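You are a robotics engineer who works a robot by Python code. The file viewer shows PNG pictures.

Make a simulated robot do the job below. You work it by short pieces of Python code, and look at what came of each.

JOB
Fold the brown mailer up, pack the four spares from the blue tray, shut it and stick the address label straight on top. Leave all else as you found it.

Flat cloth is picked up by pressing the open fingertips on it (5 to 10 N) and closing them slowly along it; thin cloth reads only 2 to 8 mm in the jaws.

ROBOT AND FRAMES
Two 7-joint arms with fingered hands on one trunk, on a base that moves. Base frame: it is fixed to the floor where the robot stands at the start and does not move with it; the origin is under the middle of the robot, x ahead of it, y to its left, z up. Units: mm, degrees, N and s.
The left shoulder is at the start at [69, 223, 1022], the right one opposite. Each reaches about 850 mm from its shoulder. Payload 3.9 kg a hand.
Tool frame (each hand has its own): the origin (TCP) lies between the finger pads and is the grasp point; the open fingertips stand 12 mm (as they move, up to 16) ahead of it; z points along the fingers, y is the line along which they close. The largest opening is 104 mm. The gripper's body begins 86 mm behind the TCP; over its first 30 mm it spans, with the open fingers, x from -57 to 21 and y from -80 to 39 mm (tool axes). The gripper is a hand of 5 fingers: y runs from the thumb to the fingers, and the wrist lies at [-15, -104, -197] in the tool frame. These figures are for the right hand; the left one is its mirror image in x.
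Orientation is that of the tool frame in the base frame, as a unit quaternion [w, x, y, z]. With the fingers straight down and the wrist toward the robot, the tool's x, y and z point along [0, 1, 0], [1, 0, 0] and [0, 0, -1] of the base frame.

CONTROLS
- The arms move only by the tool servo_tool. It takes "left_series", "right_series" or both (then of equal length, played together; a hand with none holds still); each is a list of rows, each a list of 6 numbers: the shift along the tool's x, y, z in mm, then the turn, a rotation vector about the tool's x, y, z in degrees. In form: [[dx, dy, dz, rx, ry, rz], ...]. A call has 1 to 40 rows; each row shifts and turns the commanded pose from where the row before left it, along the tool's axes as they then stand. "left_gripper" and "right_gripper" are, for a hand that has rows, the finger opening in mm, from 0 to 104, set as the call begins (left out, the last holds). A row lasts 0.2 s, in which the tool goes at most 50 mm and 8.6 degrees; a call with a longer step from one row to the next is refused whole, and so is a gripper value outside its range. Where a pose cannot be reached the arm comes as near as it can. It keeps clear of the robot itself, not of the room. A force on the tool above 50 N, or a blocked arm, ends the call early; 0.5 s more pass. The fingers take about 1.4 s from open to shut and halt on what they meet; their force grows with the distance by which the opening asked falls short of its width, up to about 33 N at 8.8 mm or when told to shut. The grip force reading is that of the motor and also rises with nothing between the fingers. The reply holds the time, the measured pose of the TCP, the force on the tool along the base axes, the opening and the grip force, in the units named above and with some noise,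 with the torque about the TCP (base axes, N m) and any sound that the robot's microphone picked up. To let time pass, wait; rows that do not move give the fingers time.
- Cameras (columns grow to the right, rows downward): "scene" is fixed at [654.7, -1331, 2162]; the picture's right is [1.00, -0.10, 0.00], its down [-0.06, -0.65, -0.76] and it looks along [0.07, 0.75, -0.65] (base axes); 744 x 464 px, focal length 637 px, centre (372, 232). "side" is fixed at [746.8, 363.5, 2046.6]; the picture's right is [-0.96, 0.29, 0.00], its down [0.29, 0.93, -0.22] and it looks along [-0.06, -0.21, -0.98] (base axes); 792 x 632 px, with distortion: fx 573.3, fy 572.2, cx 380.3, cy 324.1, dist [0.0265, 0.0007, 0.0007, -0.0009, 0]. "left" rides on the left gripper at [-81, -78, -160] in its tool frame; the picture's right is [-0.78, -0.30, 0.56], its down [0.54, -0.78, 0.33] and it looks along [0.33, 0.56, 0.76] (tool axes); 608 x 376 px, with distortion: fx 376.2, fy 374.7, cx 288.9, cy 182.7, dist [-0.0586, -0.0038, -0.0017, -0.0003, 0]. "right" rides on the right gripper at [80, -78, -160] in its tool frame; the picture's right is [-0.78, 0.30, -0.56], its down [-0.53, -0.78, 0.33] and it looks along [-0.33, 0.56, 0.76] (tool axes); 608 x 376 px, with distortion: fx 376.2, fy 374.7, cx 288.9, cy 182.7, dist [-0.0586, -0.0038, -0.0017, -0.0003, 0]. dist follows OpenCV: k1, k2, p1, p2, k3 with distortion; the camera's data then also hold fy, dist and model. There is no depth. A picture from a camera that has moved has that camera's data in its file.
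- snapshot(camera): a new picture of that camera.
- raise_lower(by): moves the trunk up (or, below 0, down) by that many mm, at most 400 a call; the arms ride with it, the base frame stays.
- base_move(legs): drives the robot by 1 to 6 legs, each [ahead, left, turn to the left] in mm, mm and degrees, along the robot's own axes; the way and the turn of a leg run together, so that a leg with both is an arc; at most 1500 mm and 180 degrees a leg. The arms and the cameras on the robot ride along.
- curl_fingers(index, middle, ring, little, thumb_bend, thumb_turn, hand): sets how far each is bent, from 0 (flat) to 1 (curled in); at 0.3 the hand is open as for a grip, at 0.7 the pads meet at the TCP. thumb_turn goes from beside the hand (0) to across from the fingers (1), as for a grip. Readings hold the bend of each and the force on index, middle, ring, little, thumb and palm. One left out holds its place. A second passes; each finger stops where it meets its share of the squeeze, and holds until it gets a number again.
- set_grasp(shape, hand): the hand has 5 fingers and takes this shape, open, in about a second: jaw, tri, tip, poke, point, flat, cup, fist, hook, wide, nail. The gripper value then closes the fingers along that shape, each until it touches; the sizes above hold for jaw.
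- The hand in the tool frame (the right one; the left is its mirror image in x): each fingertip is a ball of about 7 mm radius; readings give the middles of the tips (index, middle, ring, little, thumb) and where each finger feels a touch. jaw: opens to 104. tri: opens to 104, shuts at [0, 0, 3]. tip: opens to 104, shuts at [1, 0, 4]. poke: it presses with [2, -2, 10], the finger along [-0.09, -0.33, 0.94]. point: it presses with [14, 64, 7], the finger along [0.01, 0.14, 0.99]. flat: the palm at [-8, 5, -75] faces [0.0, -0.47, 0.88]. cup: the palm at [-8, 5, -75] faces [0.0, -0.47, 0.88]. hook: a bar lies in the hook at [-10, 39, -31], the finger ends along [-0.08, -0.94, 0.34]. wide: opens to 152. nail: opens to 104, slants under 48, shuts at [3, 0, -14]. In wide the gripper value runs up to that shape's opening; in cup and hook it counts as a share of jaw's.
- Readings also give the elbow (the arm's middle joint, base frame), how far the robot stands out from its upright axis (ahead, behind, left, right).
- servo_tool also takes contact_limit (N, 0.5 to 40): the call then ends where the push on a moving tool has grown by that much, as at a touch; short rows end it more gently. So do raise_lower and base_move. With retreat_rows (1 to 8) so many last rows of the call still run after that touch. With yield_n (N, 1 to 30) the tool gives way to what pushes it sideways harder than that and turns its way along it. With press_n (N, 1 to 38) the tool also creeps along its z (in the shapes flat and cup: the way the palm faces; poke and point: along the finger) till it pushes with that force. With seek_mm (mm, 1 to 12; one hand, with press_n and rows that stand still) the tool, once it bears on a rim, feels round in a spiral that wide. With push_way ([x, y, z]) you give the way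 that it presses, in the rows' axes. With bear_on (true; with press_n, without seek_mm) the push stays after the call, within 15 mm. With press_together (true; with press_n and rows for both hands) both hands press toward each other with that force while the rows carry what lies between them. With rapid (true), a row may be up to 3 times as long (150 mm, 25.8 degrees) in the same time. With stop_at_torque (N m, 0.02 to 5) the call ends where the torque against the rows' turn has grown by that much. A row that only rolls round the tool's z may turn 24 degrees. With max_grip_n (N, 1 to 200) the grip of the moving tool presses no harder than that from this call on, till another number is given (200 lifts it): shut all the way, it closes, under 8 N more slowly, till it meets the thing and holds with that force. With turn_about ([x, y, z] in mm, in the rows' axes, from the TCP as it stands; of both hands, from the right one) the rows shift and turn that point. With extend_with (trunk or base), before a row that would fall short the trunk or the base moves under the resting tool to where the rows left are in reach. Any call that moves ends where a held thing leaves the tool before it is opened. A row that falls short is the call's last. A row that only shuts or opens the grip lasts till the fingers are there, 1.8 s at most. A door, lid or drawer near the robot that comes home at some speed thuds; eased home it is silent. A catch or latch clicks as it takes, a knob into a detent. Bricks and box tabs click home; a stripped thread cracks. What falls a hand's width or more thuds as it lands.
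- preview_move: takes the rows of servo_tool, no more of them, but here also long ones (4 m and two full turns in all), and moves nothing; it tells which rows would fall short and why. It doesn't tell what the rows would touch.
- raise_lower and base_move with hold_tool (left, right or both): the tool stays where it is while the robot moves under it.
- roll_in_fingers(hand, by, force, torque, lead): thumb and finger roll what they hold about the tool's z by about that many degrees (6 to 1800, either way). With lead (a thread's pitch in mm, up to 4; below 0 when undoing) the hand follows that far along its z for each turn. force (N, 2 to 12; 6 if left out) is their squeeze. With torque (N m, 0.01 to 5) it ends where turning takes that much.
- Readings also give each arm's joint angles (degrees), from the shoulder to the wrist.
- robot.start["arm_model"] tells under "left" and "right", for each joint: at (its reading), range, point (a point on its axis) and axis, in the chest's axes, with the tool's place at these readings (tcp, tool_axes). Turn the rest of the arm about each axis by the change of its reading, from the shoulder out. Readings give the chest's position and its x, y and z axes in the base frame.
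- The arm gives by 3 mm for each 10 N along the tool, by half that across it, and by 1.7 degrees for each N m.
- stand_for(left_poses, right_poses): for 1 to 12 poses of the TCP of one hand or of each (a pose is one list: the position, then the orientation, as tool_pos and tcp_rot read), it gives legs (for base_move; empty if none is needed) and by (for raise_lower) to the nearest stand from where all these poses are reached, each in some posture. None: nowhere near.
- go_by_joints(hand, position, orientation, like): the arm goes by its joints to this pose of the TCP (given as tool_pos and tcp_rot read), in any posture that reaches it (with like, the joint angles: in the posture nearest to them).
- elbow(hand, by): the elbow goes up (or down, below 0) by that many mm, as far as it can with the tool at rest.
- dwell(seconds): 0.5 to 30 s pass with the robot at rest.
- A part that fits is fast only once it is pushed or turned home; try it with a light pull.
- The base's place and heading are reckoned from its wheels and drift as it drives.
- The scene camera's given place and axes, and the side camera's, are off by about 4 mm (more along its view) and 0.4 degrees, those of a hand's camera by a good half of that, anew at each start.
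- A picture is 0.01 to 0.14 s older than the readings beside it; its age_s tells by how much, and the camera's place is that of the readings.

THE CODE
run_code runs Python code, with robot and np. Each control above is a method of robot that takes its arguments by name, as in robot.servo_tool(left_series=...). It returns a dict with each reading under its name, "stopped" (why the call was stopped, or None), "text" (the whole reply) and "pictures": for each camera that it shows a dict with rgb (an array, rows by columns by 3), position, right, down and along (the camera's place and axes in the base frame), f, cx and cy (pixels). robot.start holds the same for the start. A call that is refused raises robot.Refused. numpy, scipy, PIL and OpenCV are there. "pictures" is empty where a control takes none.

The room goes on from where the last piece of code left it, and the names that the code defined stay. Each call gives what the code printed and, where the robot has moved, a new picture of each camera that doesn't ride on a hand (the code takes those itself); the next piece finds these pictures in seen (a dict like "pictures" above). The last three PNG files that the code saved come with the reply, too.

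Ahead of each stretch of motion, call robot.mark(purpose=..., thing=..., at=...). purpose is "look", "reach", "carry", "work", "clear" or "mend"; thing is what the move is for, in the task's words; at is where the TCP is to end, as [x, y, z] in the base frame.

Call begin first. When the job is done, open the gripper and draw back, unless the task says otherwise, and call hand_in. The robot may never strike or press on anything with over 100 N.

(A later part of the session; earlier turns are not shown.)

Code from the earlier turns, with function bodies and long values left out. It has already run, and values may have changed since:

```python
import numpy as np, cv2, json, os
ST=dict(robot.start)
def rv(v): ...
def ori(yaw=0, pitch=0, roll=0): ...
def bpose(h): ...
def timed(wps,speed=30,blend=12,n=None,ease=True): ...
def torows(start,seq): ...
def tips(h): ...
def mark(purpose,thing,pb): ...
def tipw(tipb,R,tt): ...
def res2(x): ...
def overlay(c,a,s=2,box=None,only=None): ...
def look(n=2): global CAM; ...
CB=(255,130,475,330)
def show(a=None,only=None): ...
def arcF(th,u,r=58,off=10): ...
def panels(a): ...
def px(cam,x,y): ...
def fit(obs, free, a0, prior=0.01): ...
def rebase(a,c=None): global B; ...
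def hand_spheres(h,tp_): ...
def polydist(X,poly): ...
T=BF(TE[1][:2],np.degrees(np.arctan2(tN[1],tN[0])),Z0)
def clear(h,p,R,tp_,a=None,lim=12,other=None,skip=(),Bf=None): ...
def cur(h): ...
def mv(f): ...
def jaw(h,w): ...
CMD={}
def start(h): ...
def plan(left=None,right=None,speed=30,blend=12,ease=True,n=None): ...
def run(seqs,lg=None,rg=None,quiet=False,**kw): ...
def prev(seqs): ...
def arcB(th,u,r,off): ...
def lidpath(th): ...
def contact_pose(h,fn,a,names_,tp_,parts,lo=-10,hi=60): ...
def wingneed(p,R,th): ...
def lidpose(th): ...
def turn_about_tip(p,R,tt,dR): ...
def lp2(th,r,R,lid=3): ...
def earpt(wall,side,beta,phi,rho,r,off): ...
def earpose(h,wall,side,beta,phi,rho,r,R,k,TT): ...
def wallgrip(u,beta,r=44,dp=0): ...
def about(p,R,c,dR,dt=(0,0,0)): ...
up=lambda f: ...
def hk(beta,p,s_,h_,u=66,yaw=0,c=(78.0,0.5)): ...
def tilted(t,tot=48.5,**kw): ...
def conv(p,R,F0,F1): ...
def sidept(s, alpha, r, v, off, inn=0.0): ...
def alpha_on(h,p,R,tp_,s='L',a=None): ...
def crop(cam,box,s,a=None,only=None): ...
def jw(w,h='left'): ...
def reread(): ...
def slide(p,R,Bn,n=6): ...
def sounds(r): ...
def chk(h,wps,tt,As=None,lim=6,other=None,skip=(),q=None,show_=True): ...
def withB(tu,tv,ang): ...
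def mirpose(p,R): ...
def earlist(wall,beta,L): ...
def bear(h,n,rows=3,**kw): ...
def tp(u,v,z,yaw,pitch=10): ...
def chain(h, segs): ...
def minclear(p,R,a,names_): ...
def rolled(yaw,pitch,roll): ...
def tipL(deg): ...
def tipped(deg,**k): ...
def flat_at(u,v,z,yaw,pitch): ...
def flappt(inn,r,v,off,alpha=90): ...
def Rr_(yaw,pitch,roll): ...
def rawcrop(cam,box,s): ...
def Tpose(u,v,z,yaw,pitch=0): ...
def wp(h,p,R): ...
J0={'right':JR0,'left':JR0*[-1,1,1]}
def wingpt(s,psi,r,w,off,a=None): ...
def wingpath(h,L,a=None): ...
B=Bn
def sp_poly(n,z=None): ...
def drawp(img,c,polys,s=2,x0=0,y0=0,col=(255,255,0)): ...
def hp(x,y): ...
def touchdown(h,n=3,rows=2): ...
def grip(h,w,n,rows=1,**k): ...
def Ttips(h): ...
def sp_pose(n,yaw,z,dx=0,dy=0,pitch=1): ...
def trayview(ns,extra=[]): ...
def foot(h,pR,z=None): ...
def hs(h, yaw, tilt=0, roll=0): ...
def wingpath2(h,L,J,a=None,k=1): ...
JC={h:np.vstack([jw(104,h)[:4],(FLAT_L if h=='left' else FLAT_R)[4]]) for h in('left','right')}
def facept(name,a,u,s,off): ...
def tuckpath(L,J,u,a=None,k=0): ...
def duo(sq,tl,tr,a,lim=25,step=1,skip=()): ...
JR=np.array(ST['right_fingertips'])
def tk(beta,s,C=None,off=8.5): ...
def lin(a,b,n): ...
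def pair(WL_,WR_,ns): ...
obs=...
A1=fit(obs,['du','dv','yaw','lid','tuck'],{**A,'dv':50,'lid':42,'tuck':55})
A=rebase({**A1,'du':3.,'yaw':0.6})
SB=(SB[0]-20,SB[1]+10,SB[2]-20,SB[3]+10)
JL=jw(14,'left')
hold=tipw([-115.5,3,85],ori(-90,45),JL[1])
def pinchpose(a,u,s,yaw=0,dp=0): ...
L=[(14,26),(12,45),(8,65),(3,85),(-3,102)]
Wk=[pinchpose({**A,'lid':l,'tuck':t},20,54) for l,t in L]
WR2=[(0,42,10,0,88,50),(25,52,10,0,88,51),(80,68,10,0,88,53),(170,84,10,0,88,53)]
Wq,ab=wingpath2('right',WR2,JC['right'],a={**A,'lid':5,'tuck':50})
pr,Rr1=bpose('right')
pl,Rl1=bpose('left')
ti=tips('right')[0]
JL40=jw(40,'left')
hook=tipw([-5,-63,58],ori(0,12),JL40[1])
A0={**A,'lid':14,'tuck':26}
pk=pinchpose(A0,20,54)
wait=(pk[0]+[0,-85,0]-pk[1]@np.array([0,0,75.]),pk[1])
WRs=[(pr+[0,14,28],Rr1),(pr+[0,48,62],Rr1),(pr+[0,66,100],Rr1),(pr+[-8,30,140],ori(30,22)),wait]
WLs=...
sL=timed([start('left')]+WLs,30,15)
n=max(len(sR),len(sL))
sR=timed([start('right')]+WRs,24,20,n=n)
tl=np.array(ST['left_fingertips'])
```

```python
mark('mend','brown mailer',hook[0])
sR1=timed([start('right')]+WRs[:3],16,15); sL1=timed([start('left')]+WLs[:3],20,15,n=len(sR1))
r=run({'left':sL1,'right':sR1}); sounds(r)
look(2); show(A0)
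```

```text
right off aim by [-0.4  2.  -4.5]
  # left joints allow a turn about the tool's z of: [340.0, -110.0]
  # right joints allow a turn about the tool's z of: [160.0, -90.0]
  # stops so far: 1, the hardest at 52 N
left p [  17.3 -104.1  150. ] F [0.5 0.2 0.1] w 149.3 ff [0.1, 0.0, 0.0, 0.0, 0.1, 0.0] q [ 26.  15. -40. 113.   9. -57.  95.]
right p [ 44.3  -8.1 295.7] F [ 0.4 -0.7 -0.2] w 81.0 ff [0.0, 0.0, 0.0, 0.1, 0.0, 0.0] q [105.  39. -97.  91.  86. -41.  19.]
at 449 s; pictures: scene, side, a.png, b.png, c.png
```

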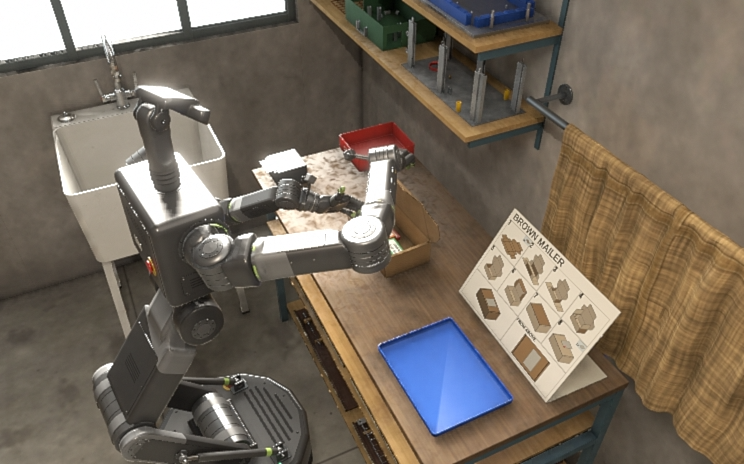

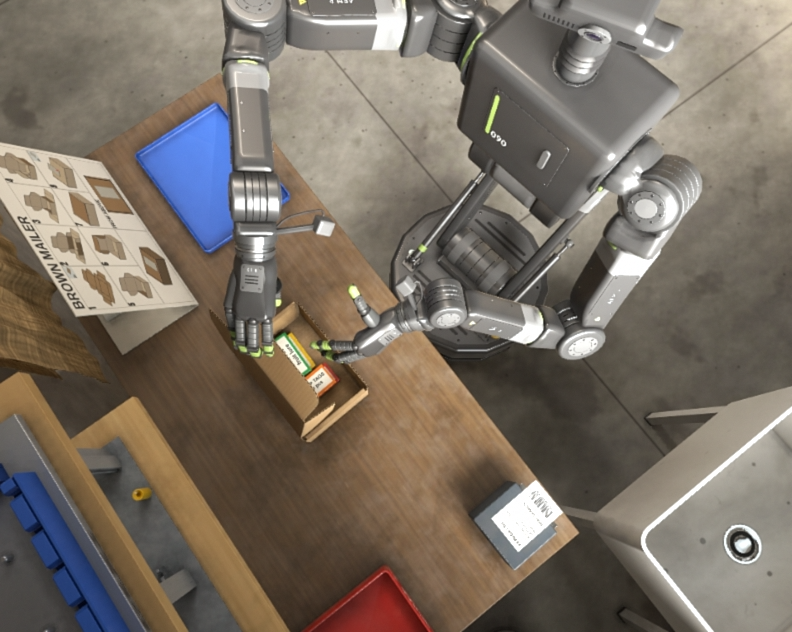

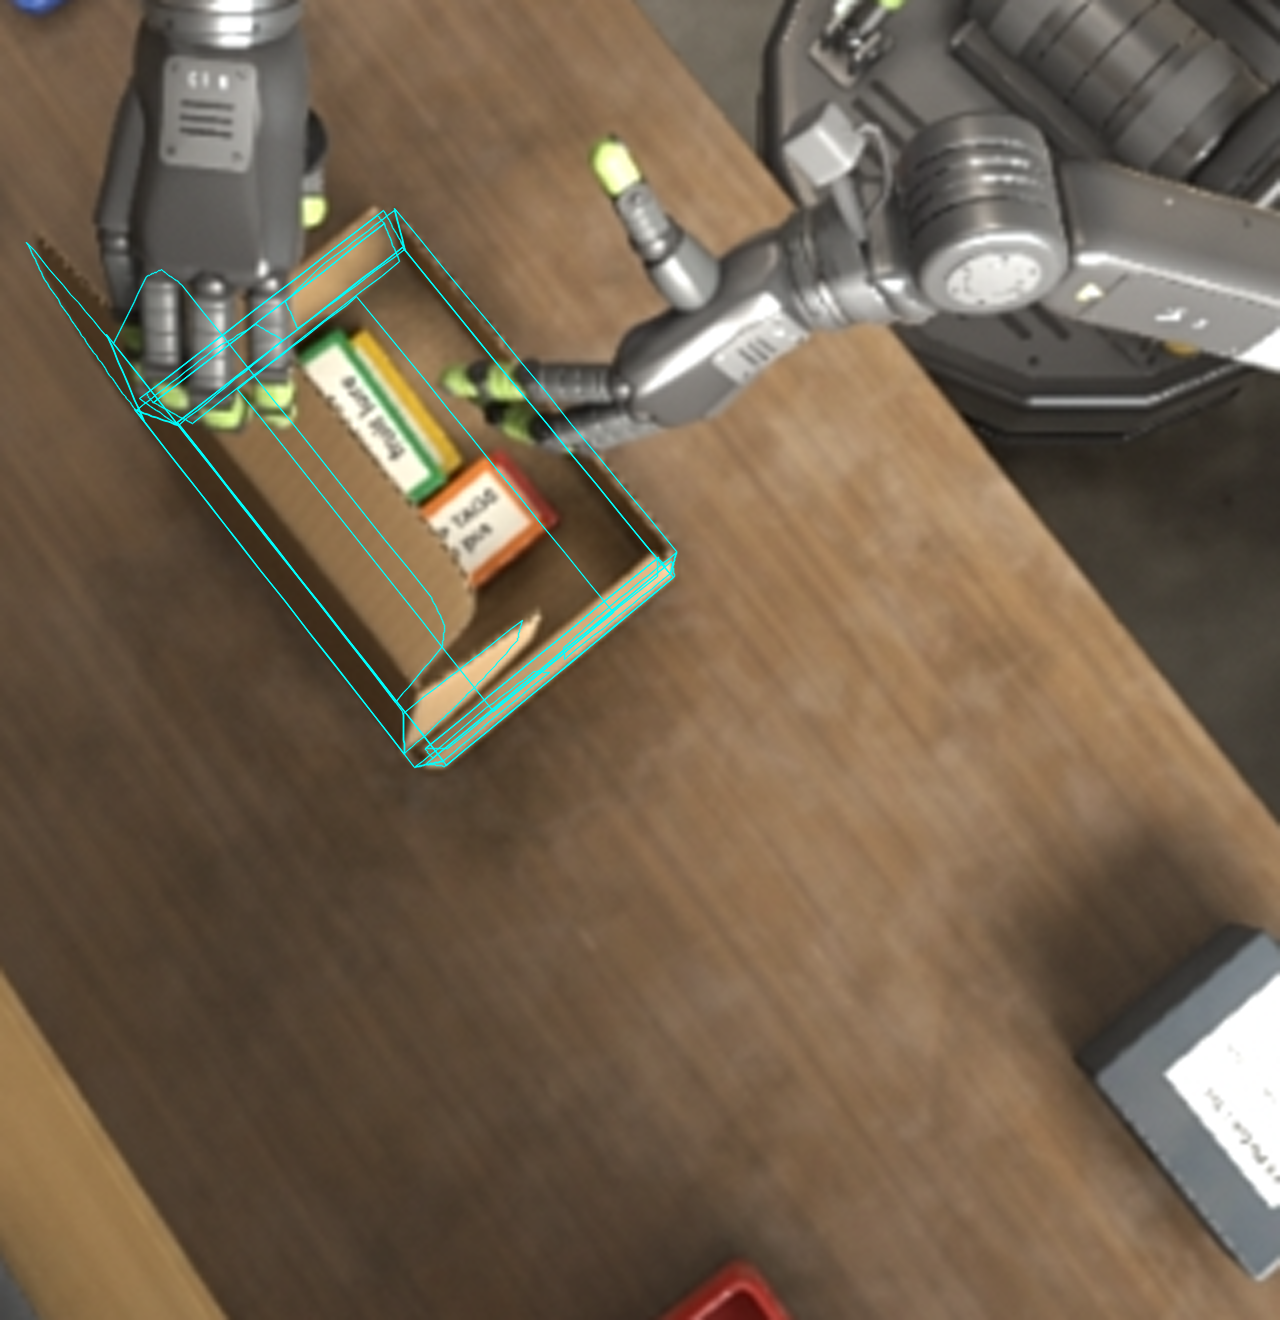

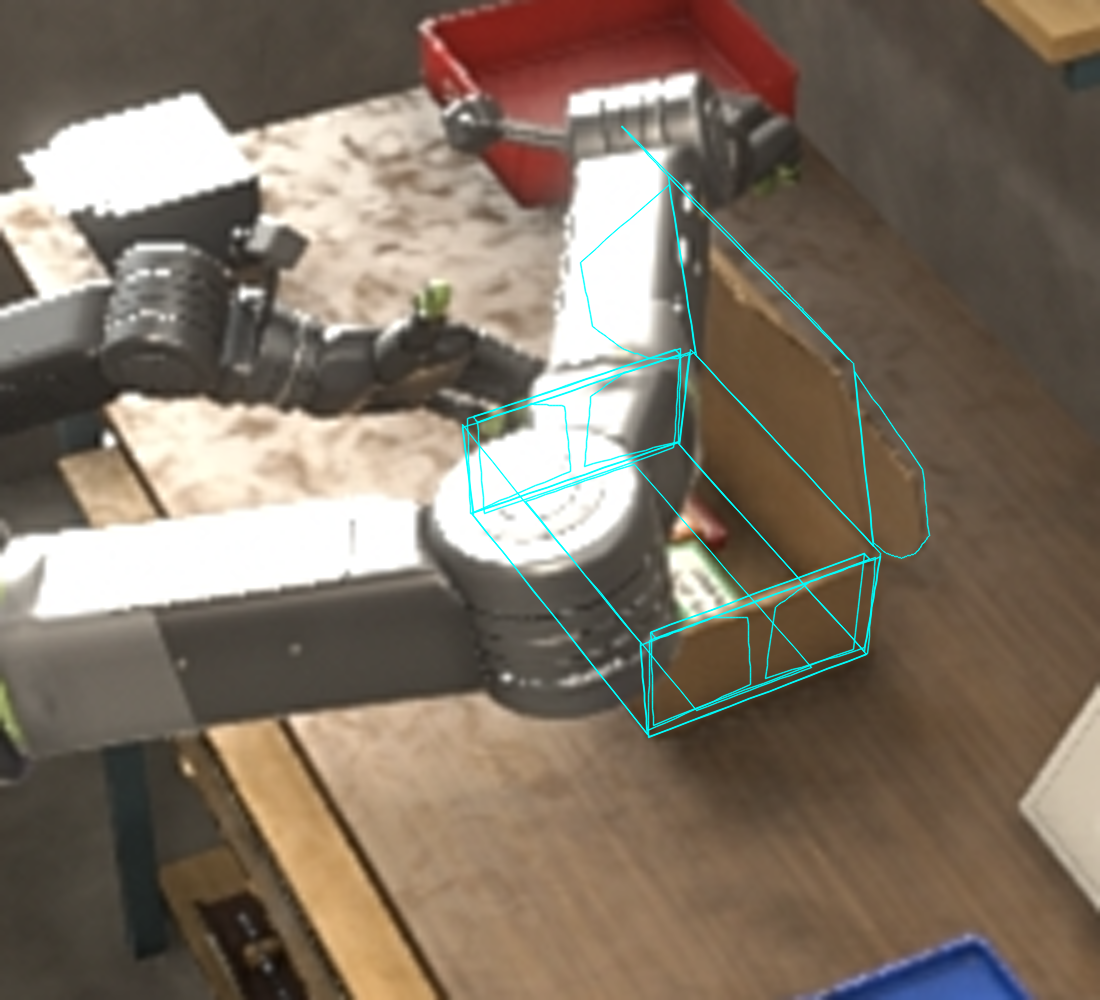

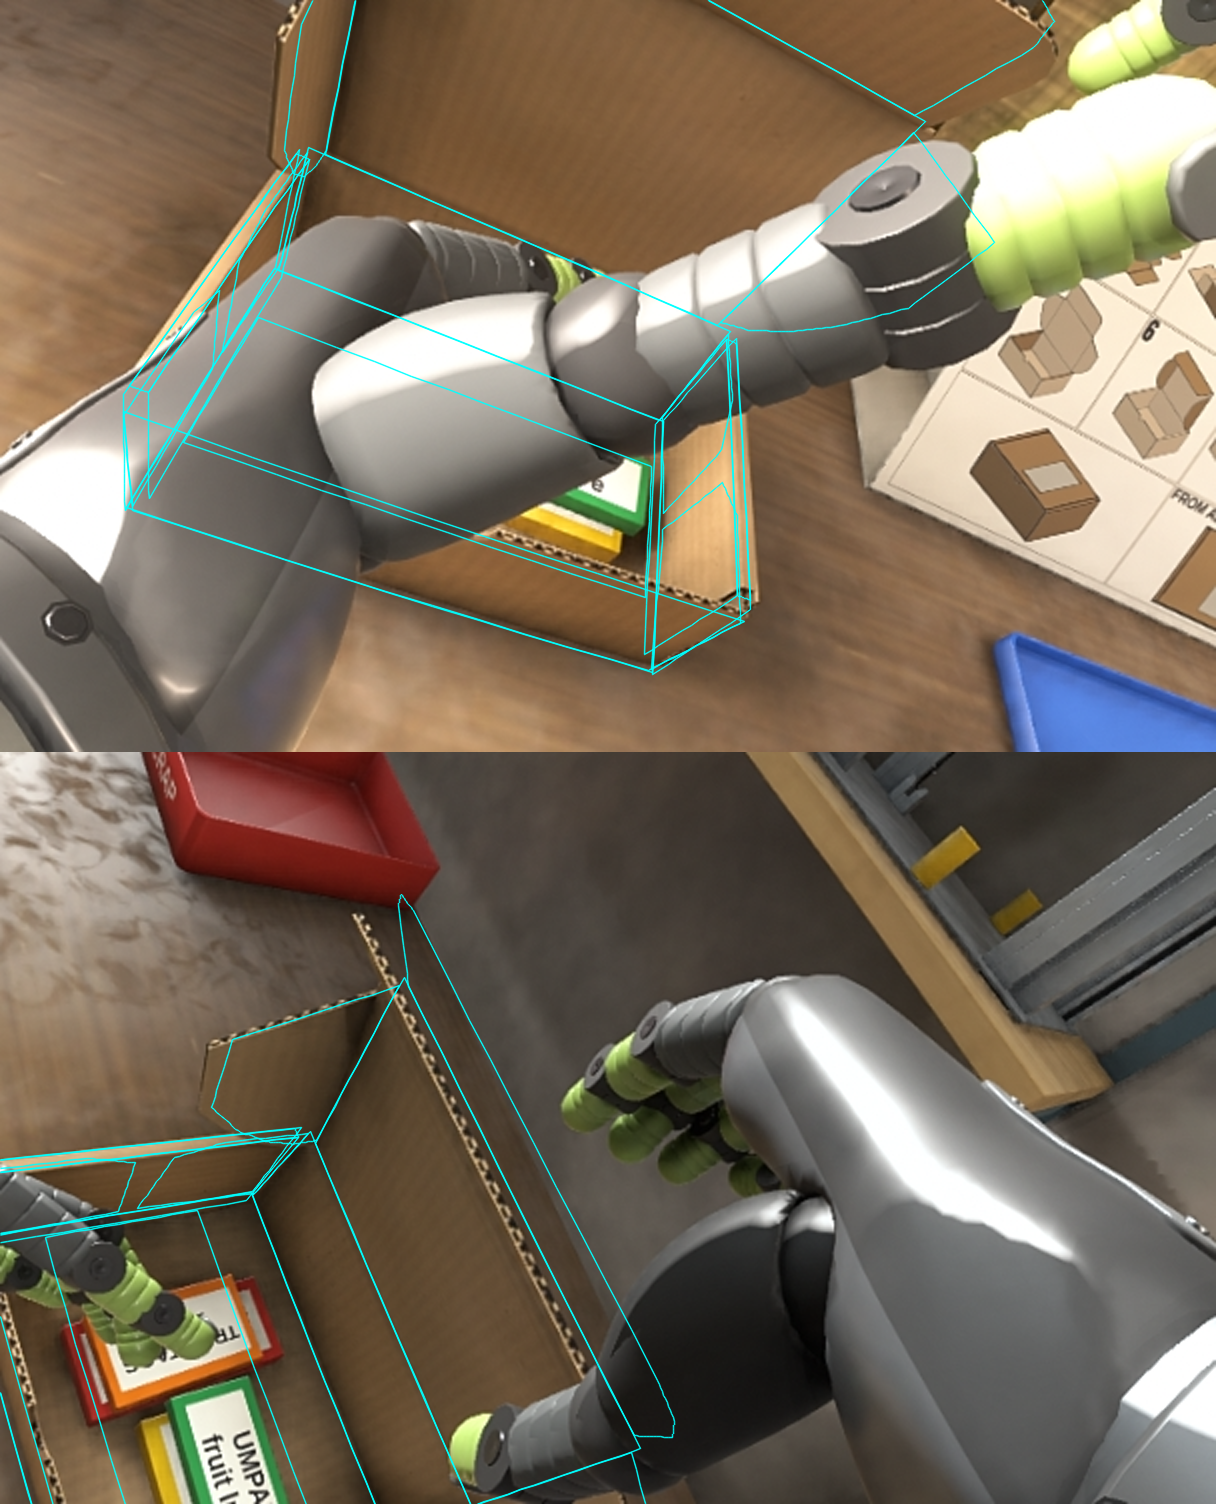

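```python
obs=[('side','sideL',1,671,572),('side','sideL',2,428,767),('side','lid',3,418,692),('side','wingR',5,37,238),('side','tuck',(4,5),420,507),('side','tuck',(4,5),350,432),('scene','back',1,866,656),('scene','back',2,878,560),('scene','lid',2,842,372),('right','tuck',(4,5),450,1105),('right','tuck',(4,5),580,1365),('right','wingL',5,208,1046),('side','wingL',5,540,612),('left','lid',2,935,130),('right','lid',3,398,986),('left','wingL',5,277,40)]
A1=fit(obs,['du','dv','yaw','lid','tuck','wingL'],{**A,'lid':17,'tuck':34,'wingL':90})
show(A1)
```

```text
{'front': 85.5, 'du': 2.9, 'dv': -1.7, 'yaw': 0.3, 'back': 85.2, 'lid': 16.6, 'frontL': 90, 'frontR': 90, 'rx': 0, 'dz': 0, 'wingL': 86.7, 'backL': 90, 'ry': -0.2, 'sideL': 90, 'sideR': 90, 'inL': 180, 'spL': 0, 'wingR': 0, 'backR': 90, 'inR': 180, 'spR': 0, 'tuck': 31.8}
res [4.8 2.7 0.6 2.  1.3 0.4 0.5 1.  0.4 0.1 0.1 3.6 1.2 3.5 5.5 0.7]
at 449 s; pictures: a.png, b.png, c.png
```

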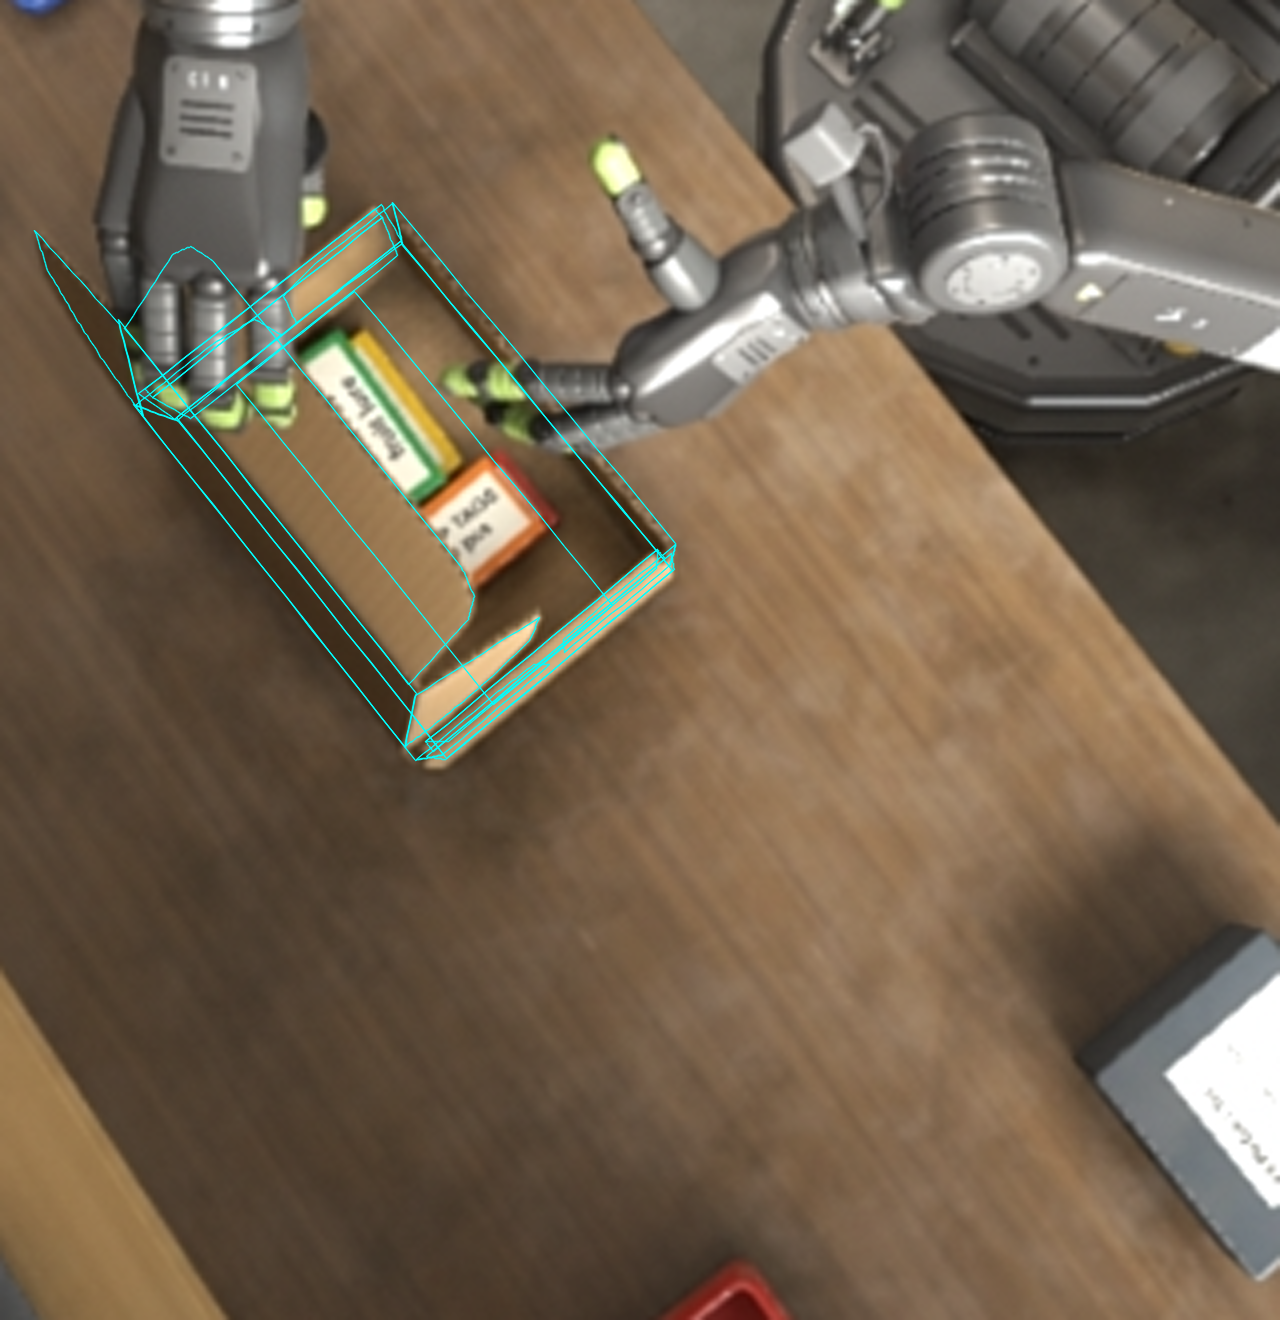

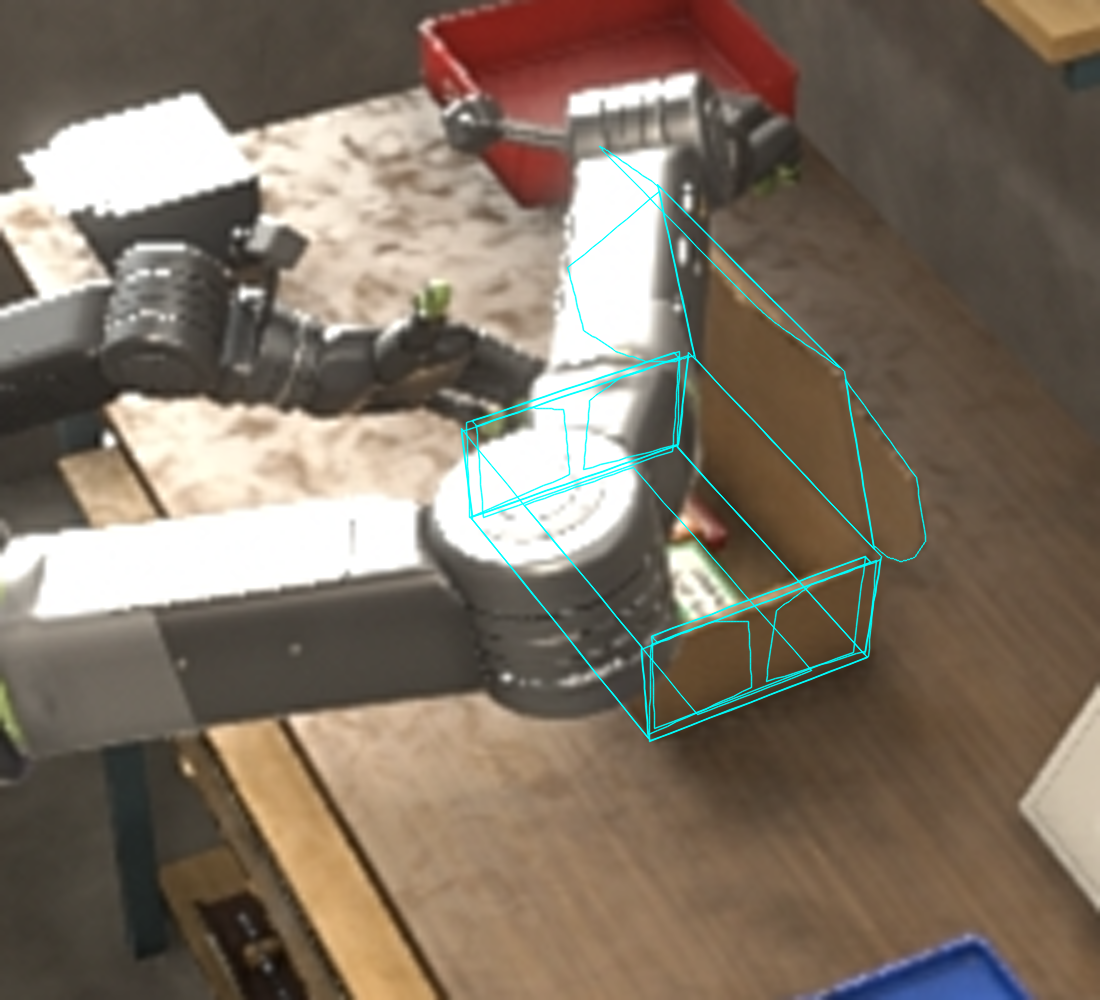

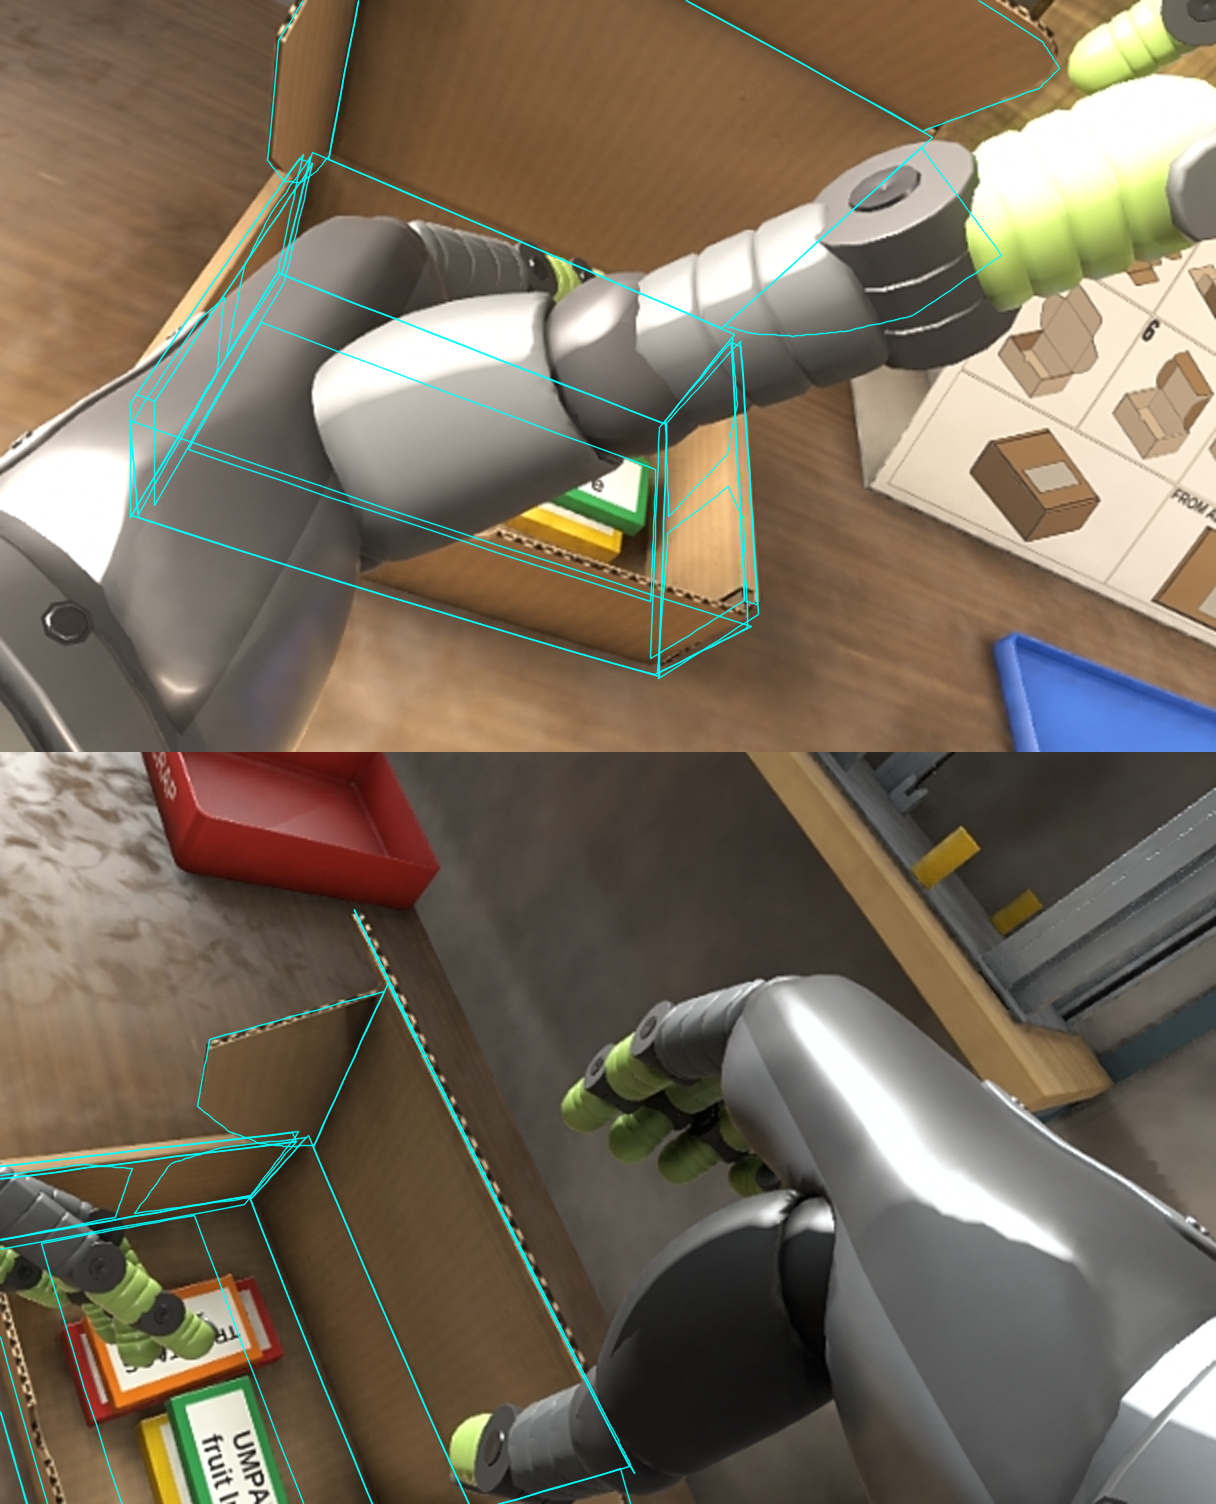

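```python
A={**A,'lid':16.6,'tuck':32,'wingL':88,'dv':-1.0,'du':1.0}
pk=pinchpose(A,20,54); wait=(pk[0]+[0,-88,0]-pk[1]@np.array([0,0,72.]),pk[1]); print(wait[0])
pr,Rr1=bpose('right')
WRs=[(pr+[-4,-20,30],ori(34,22)),wait]
WLs=[(hook[0]+[0,-1,62],ori(-4,20)),(hook[0]+[0,2,25],hook[1]),(hook[0]+[0,1,0],hook[1])]
sL=timed([start('left')]+WLs,32,15); sR=timed([start('right')]+WRs,24,20,n=len(sL))
duo({'left':sL,'right':sR},JL40,JR,A,lim=20,step=2)
mark('mend','brown mailer',hook[0])
r=run({'left':sL,'right':sR},lg=40,rg=32); sounds(r); print(ST['left_fingertips'],tips('left'))
look(1); show(A)
```

```text
[  20.1 -126.1  316.6]
0 [  17 -104  149] {} | [ 44 -10 299] {}
2 [  15 -102  144] {} | [ 42 -22 315] {}
4 [  13 -101  138] {} | [ 38 -38 324] {}
6 [ 11 -99 132] {} | [ 34 -57 323] {}
8 [  9 -97 126] {} | [ 30 -76 321] {}
10 [  7 -95 120] {} | [ 26 -96 319] {}
12 [  6 -92  87] {'index_tip/front': 13, 'ring_tip/front': 14, 'middle_tip/front': 17} | [  22 -115  318] {}
14 [  6 -93  56] {'little_tip/front': 5, 'ring_tip/front': 6, 'index_tip/front': 7, 'little/front': 11, 'middle_tip/front': 11, 'index/front': 13} | [  20 -126  317] {}
right off aim by [-1.5 -1.6  2.6]
  # left joints allow a turn about the tool's z of: [180.0, -70.0]
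  # right joints allow a turn about the tool's z of: [50.0, -90.0]
  # stops so far: 1, the hardest at 52 N
left p [  7.7 -91.9  56.3] F [-0.2  0.4 -0.9] w 38.8 ff [0.0, 0.1, 0.0, 0.0, 0.1, 0.1] q [ 48.  11. -66.  97.   4. -82.  62.]
right p [  18.6 -127.7  319.2] F [-0.2  0.8 -0.2] w 30.4 ff [0.0, 0.0, 0.0, 0.0, 0.1, 0.0] q [ 105.   22. -101.  129.   20. -108.  107.]
[[-5.5, 27.9, 4.4], [10.3, 26.9, 4.0], [27.6, 27.2, -0.2], [42.3, 29.8, -12.0], [0.5, -27.8, 2.9]] [[  13.3  -63.7   57.9]
 [  -2.5  -64.7   58. ]
 [ -19.8  -65.2   62.2]
 [ -34.5  -65.1   74.2]
 [   7.1 -118.4   47.7]]
at 453 s; pictures: scene, side, a.png, b.png, c.png
```

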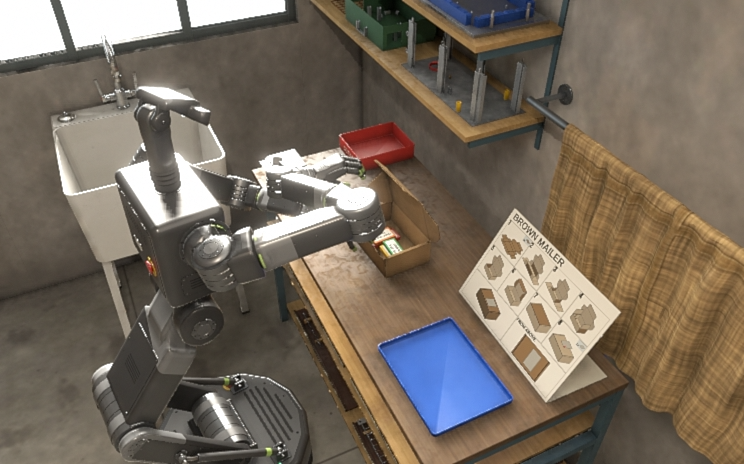

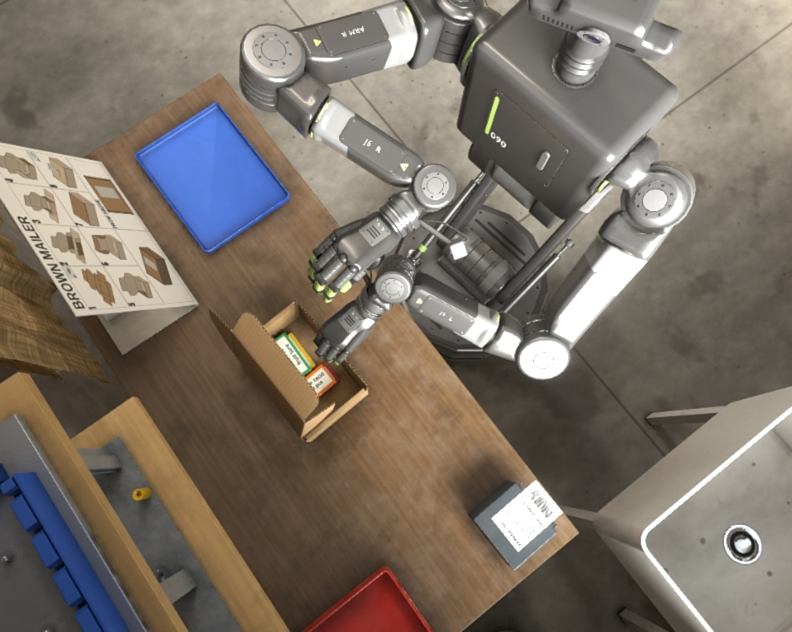

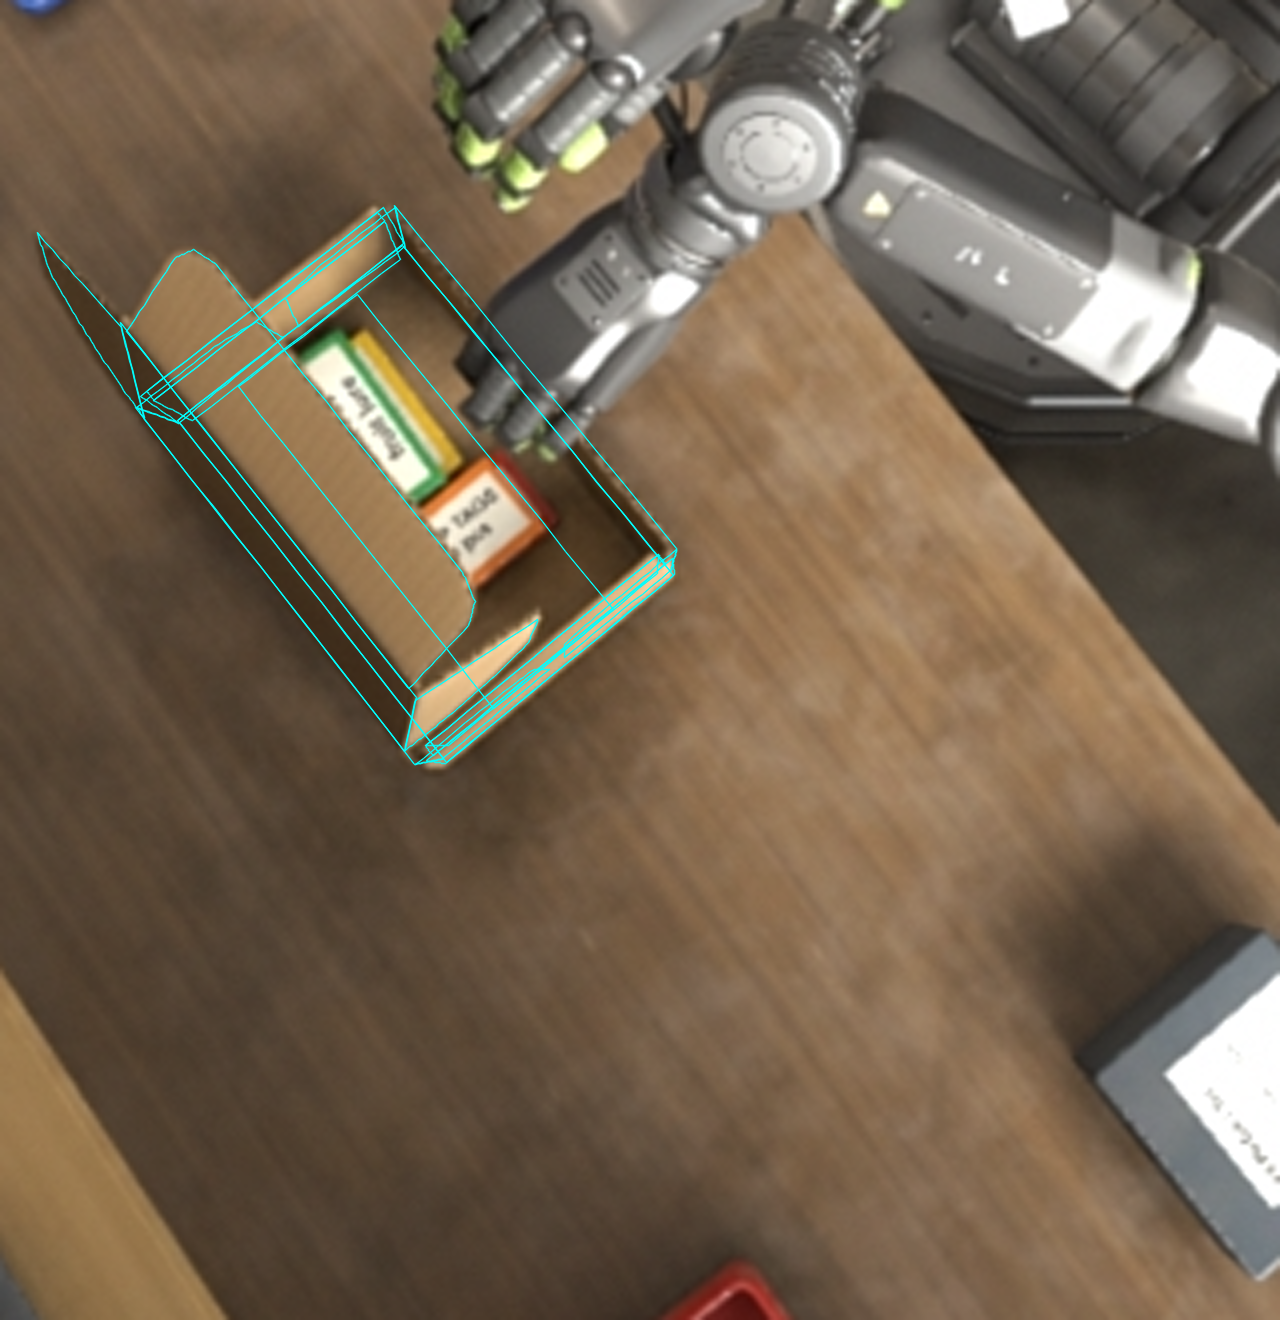

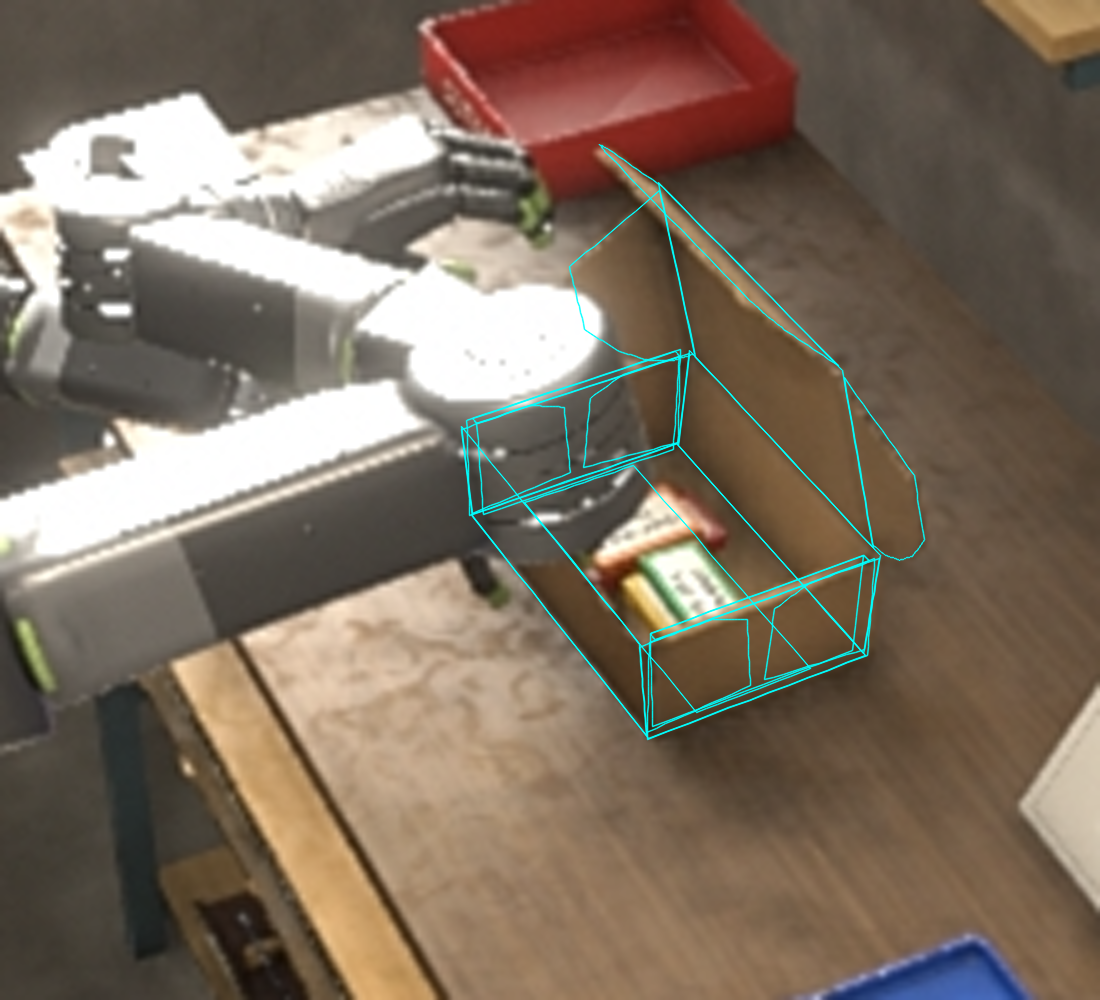

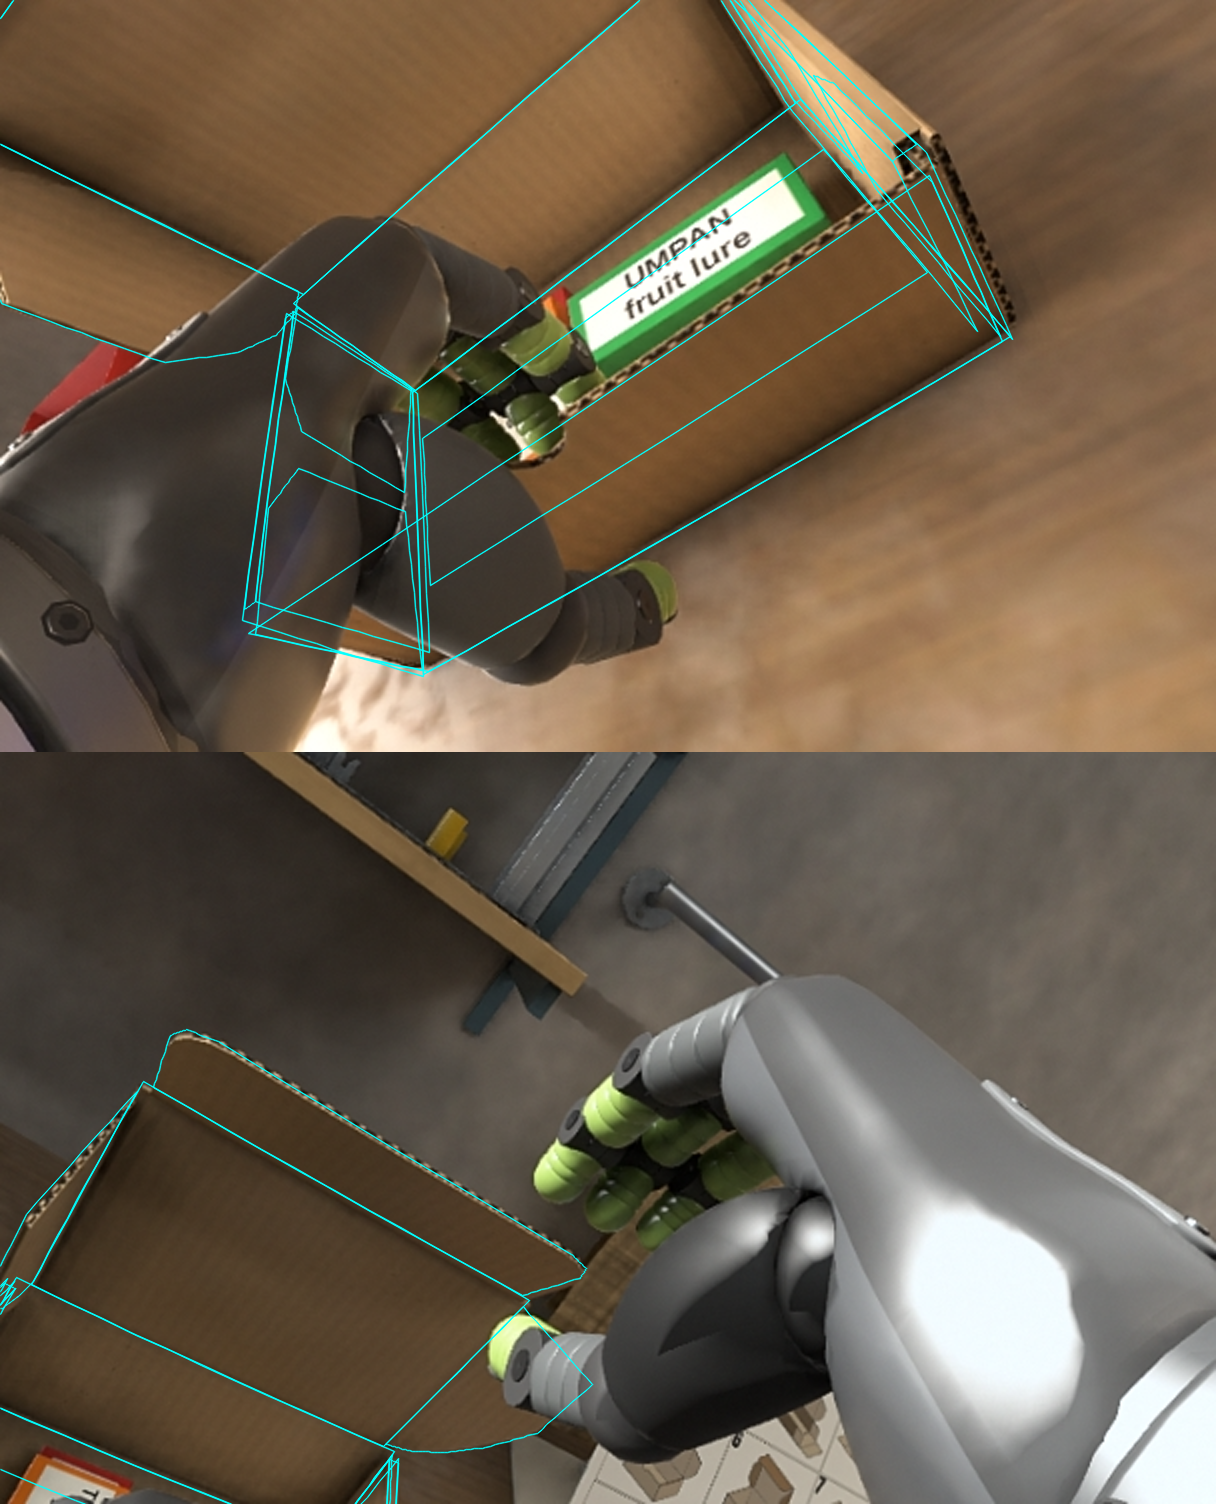

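```python
for d in (-60,-75):
    Ad={**A,'dv':d}; sh=np.array([0,d,0.])
    hold=tipw(sh+[-115.5,0,85],ori(-90,45),JL[1]); print('hold',d); chk('left',[hold],JL,None,q=np.array([40,30,-30,80,100,-70,10.]))
    L=[(16.6,32),(12,50),(8,68),(3,86),(-3,102)]
    Wk=[pinchpose({**Ad,'lid':l,'tuck':t},50,54) for l,t in L]
    chk('right',Wk,J0['right'],[{**Ad,'lid':l,'tuck':t} for l,t in L],lim=30,other=('left',*hold,JL),skip=('tuck',))
    Wq,ab=wingpath2('right',WR2[:1],JC['right'],a={**Ad,'lid':5,'tuck':50})
    chk('right',[(Wq[0][0]+[40,14,0],Wq[0][1])],JC['right'],None,q=np.array([40,30,-30,80,100,-70,10.]))
```

```text
hold -60
0 [-129  -71   77] q [  56   14  -25   27  110  -96 -102] err 0 0 elb [-295 -346  216] {}
0 [ 50 -47 265] q [ 83  31 -91 118   1 -93  91] err 0 0 elb [ 368 -265  342] {}
1 [ 50 -44 256] q [ 56  28 -71 116 -31 -84  77] err 0 0 elb [ 359 -309  214] {}
2 [ 50 -40 245] q [ 40  24 -62 110 -58 -70  81] err 0 0 elb [ 345 -359  149] {}
3 [ 50 -30 232] q [ 35  22 -61  98 -82 -65  98] err 0 0 elb [ 333 -377  130] {}
4 [ 50 -14 221] q [ 37  19 -63  84 -96 -69 113] err 0 0 elb [ 318 -368  132] {'wrist/front': 9, 'flange/front': 23, 'wrist/frontR': 27}
0 off 9.5
0 [219  -6 186] q [ 47  32 -12  48 110 -81  10] err 0 0 elb [ 393 -337  200] {}
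hold -75
0 [-129  -86   77] q [ 51  17 -26  38 112 -93 -97] err 0 0 elb [-310 -368  195] {}
0 [ 50 -62 265] q [ 83  31 -91 120   1 -95  91] err 0 0 elb [ 368 -265  341] {}
1 [ 50 -59 256] q [ 53  28 -70 119 -33 -86  75] err 0 0 elb [ 358 -315  203] {}
2 [ 50 -55 245] q [ 37  24 -61 112 -60 -70  79] err 0 0 elb [ 345 -369  140] {}
3 [ 50 -45 232] q [ 33  22 -60 101 -83 -65  96] err 0 0 elb [ 335 -387  123] {}
4 [ 50 -29 221] q [ 35  20 -62  87 -97 -69 111] err 0 0 elb [ 322 -377  126] {'wrist/front': 9, 'flange/front': 23, 'wrist/frontR': 27}
0 off 9.5
0 [219 -21 186] q [ 43  33 -11  55 111 -80  12] err 0 0 elb [ 402 -353  188] {}
at 453 s; pictures: none, as the robot has not moved
```

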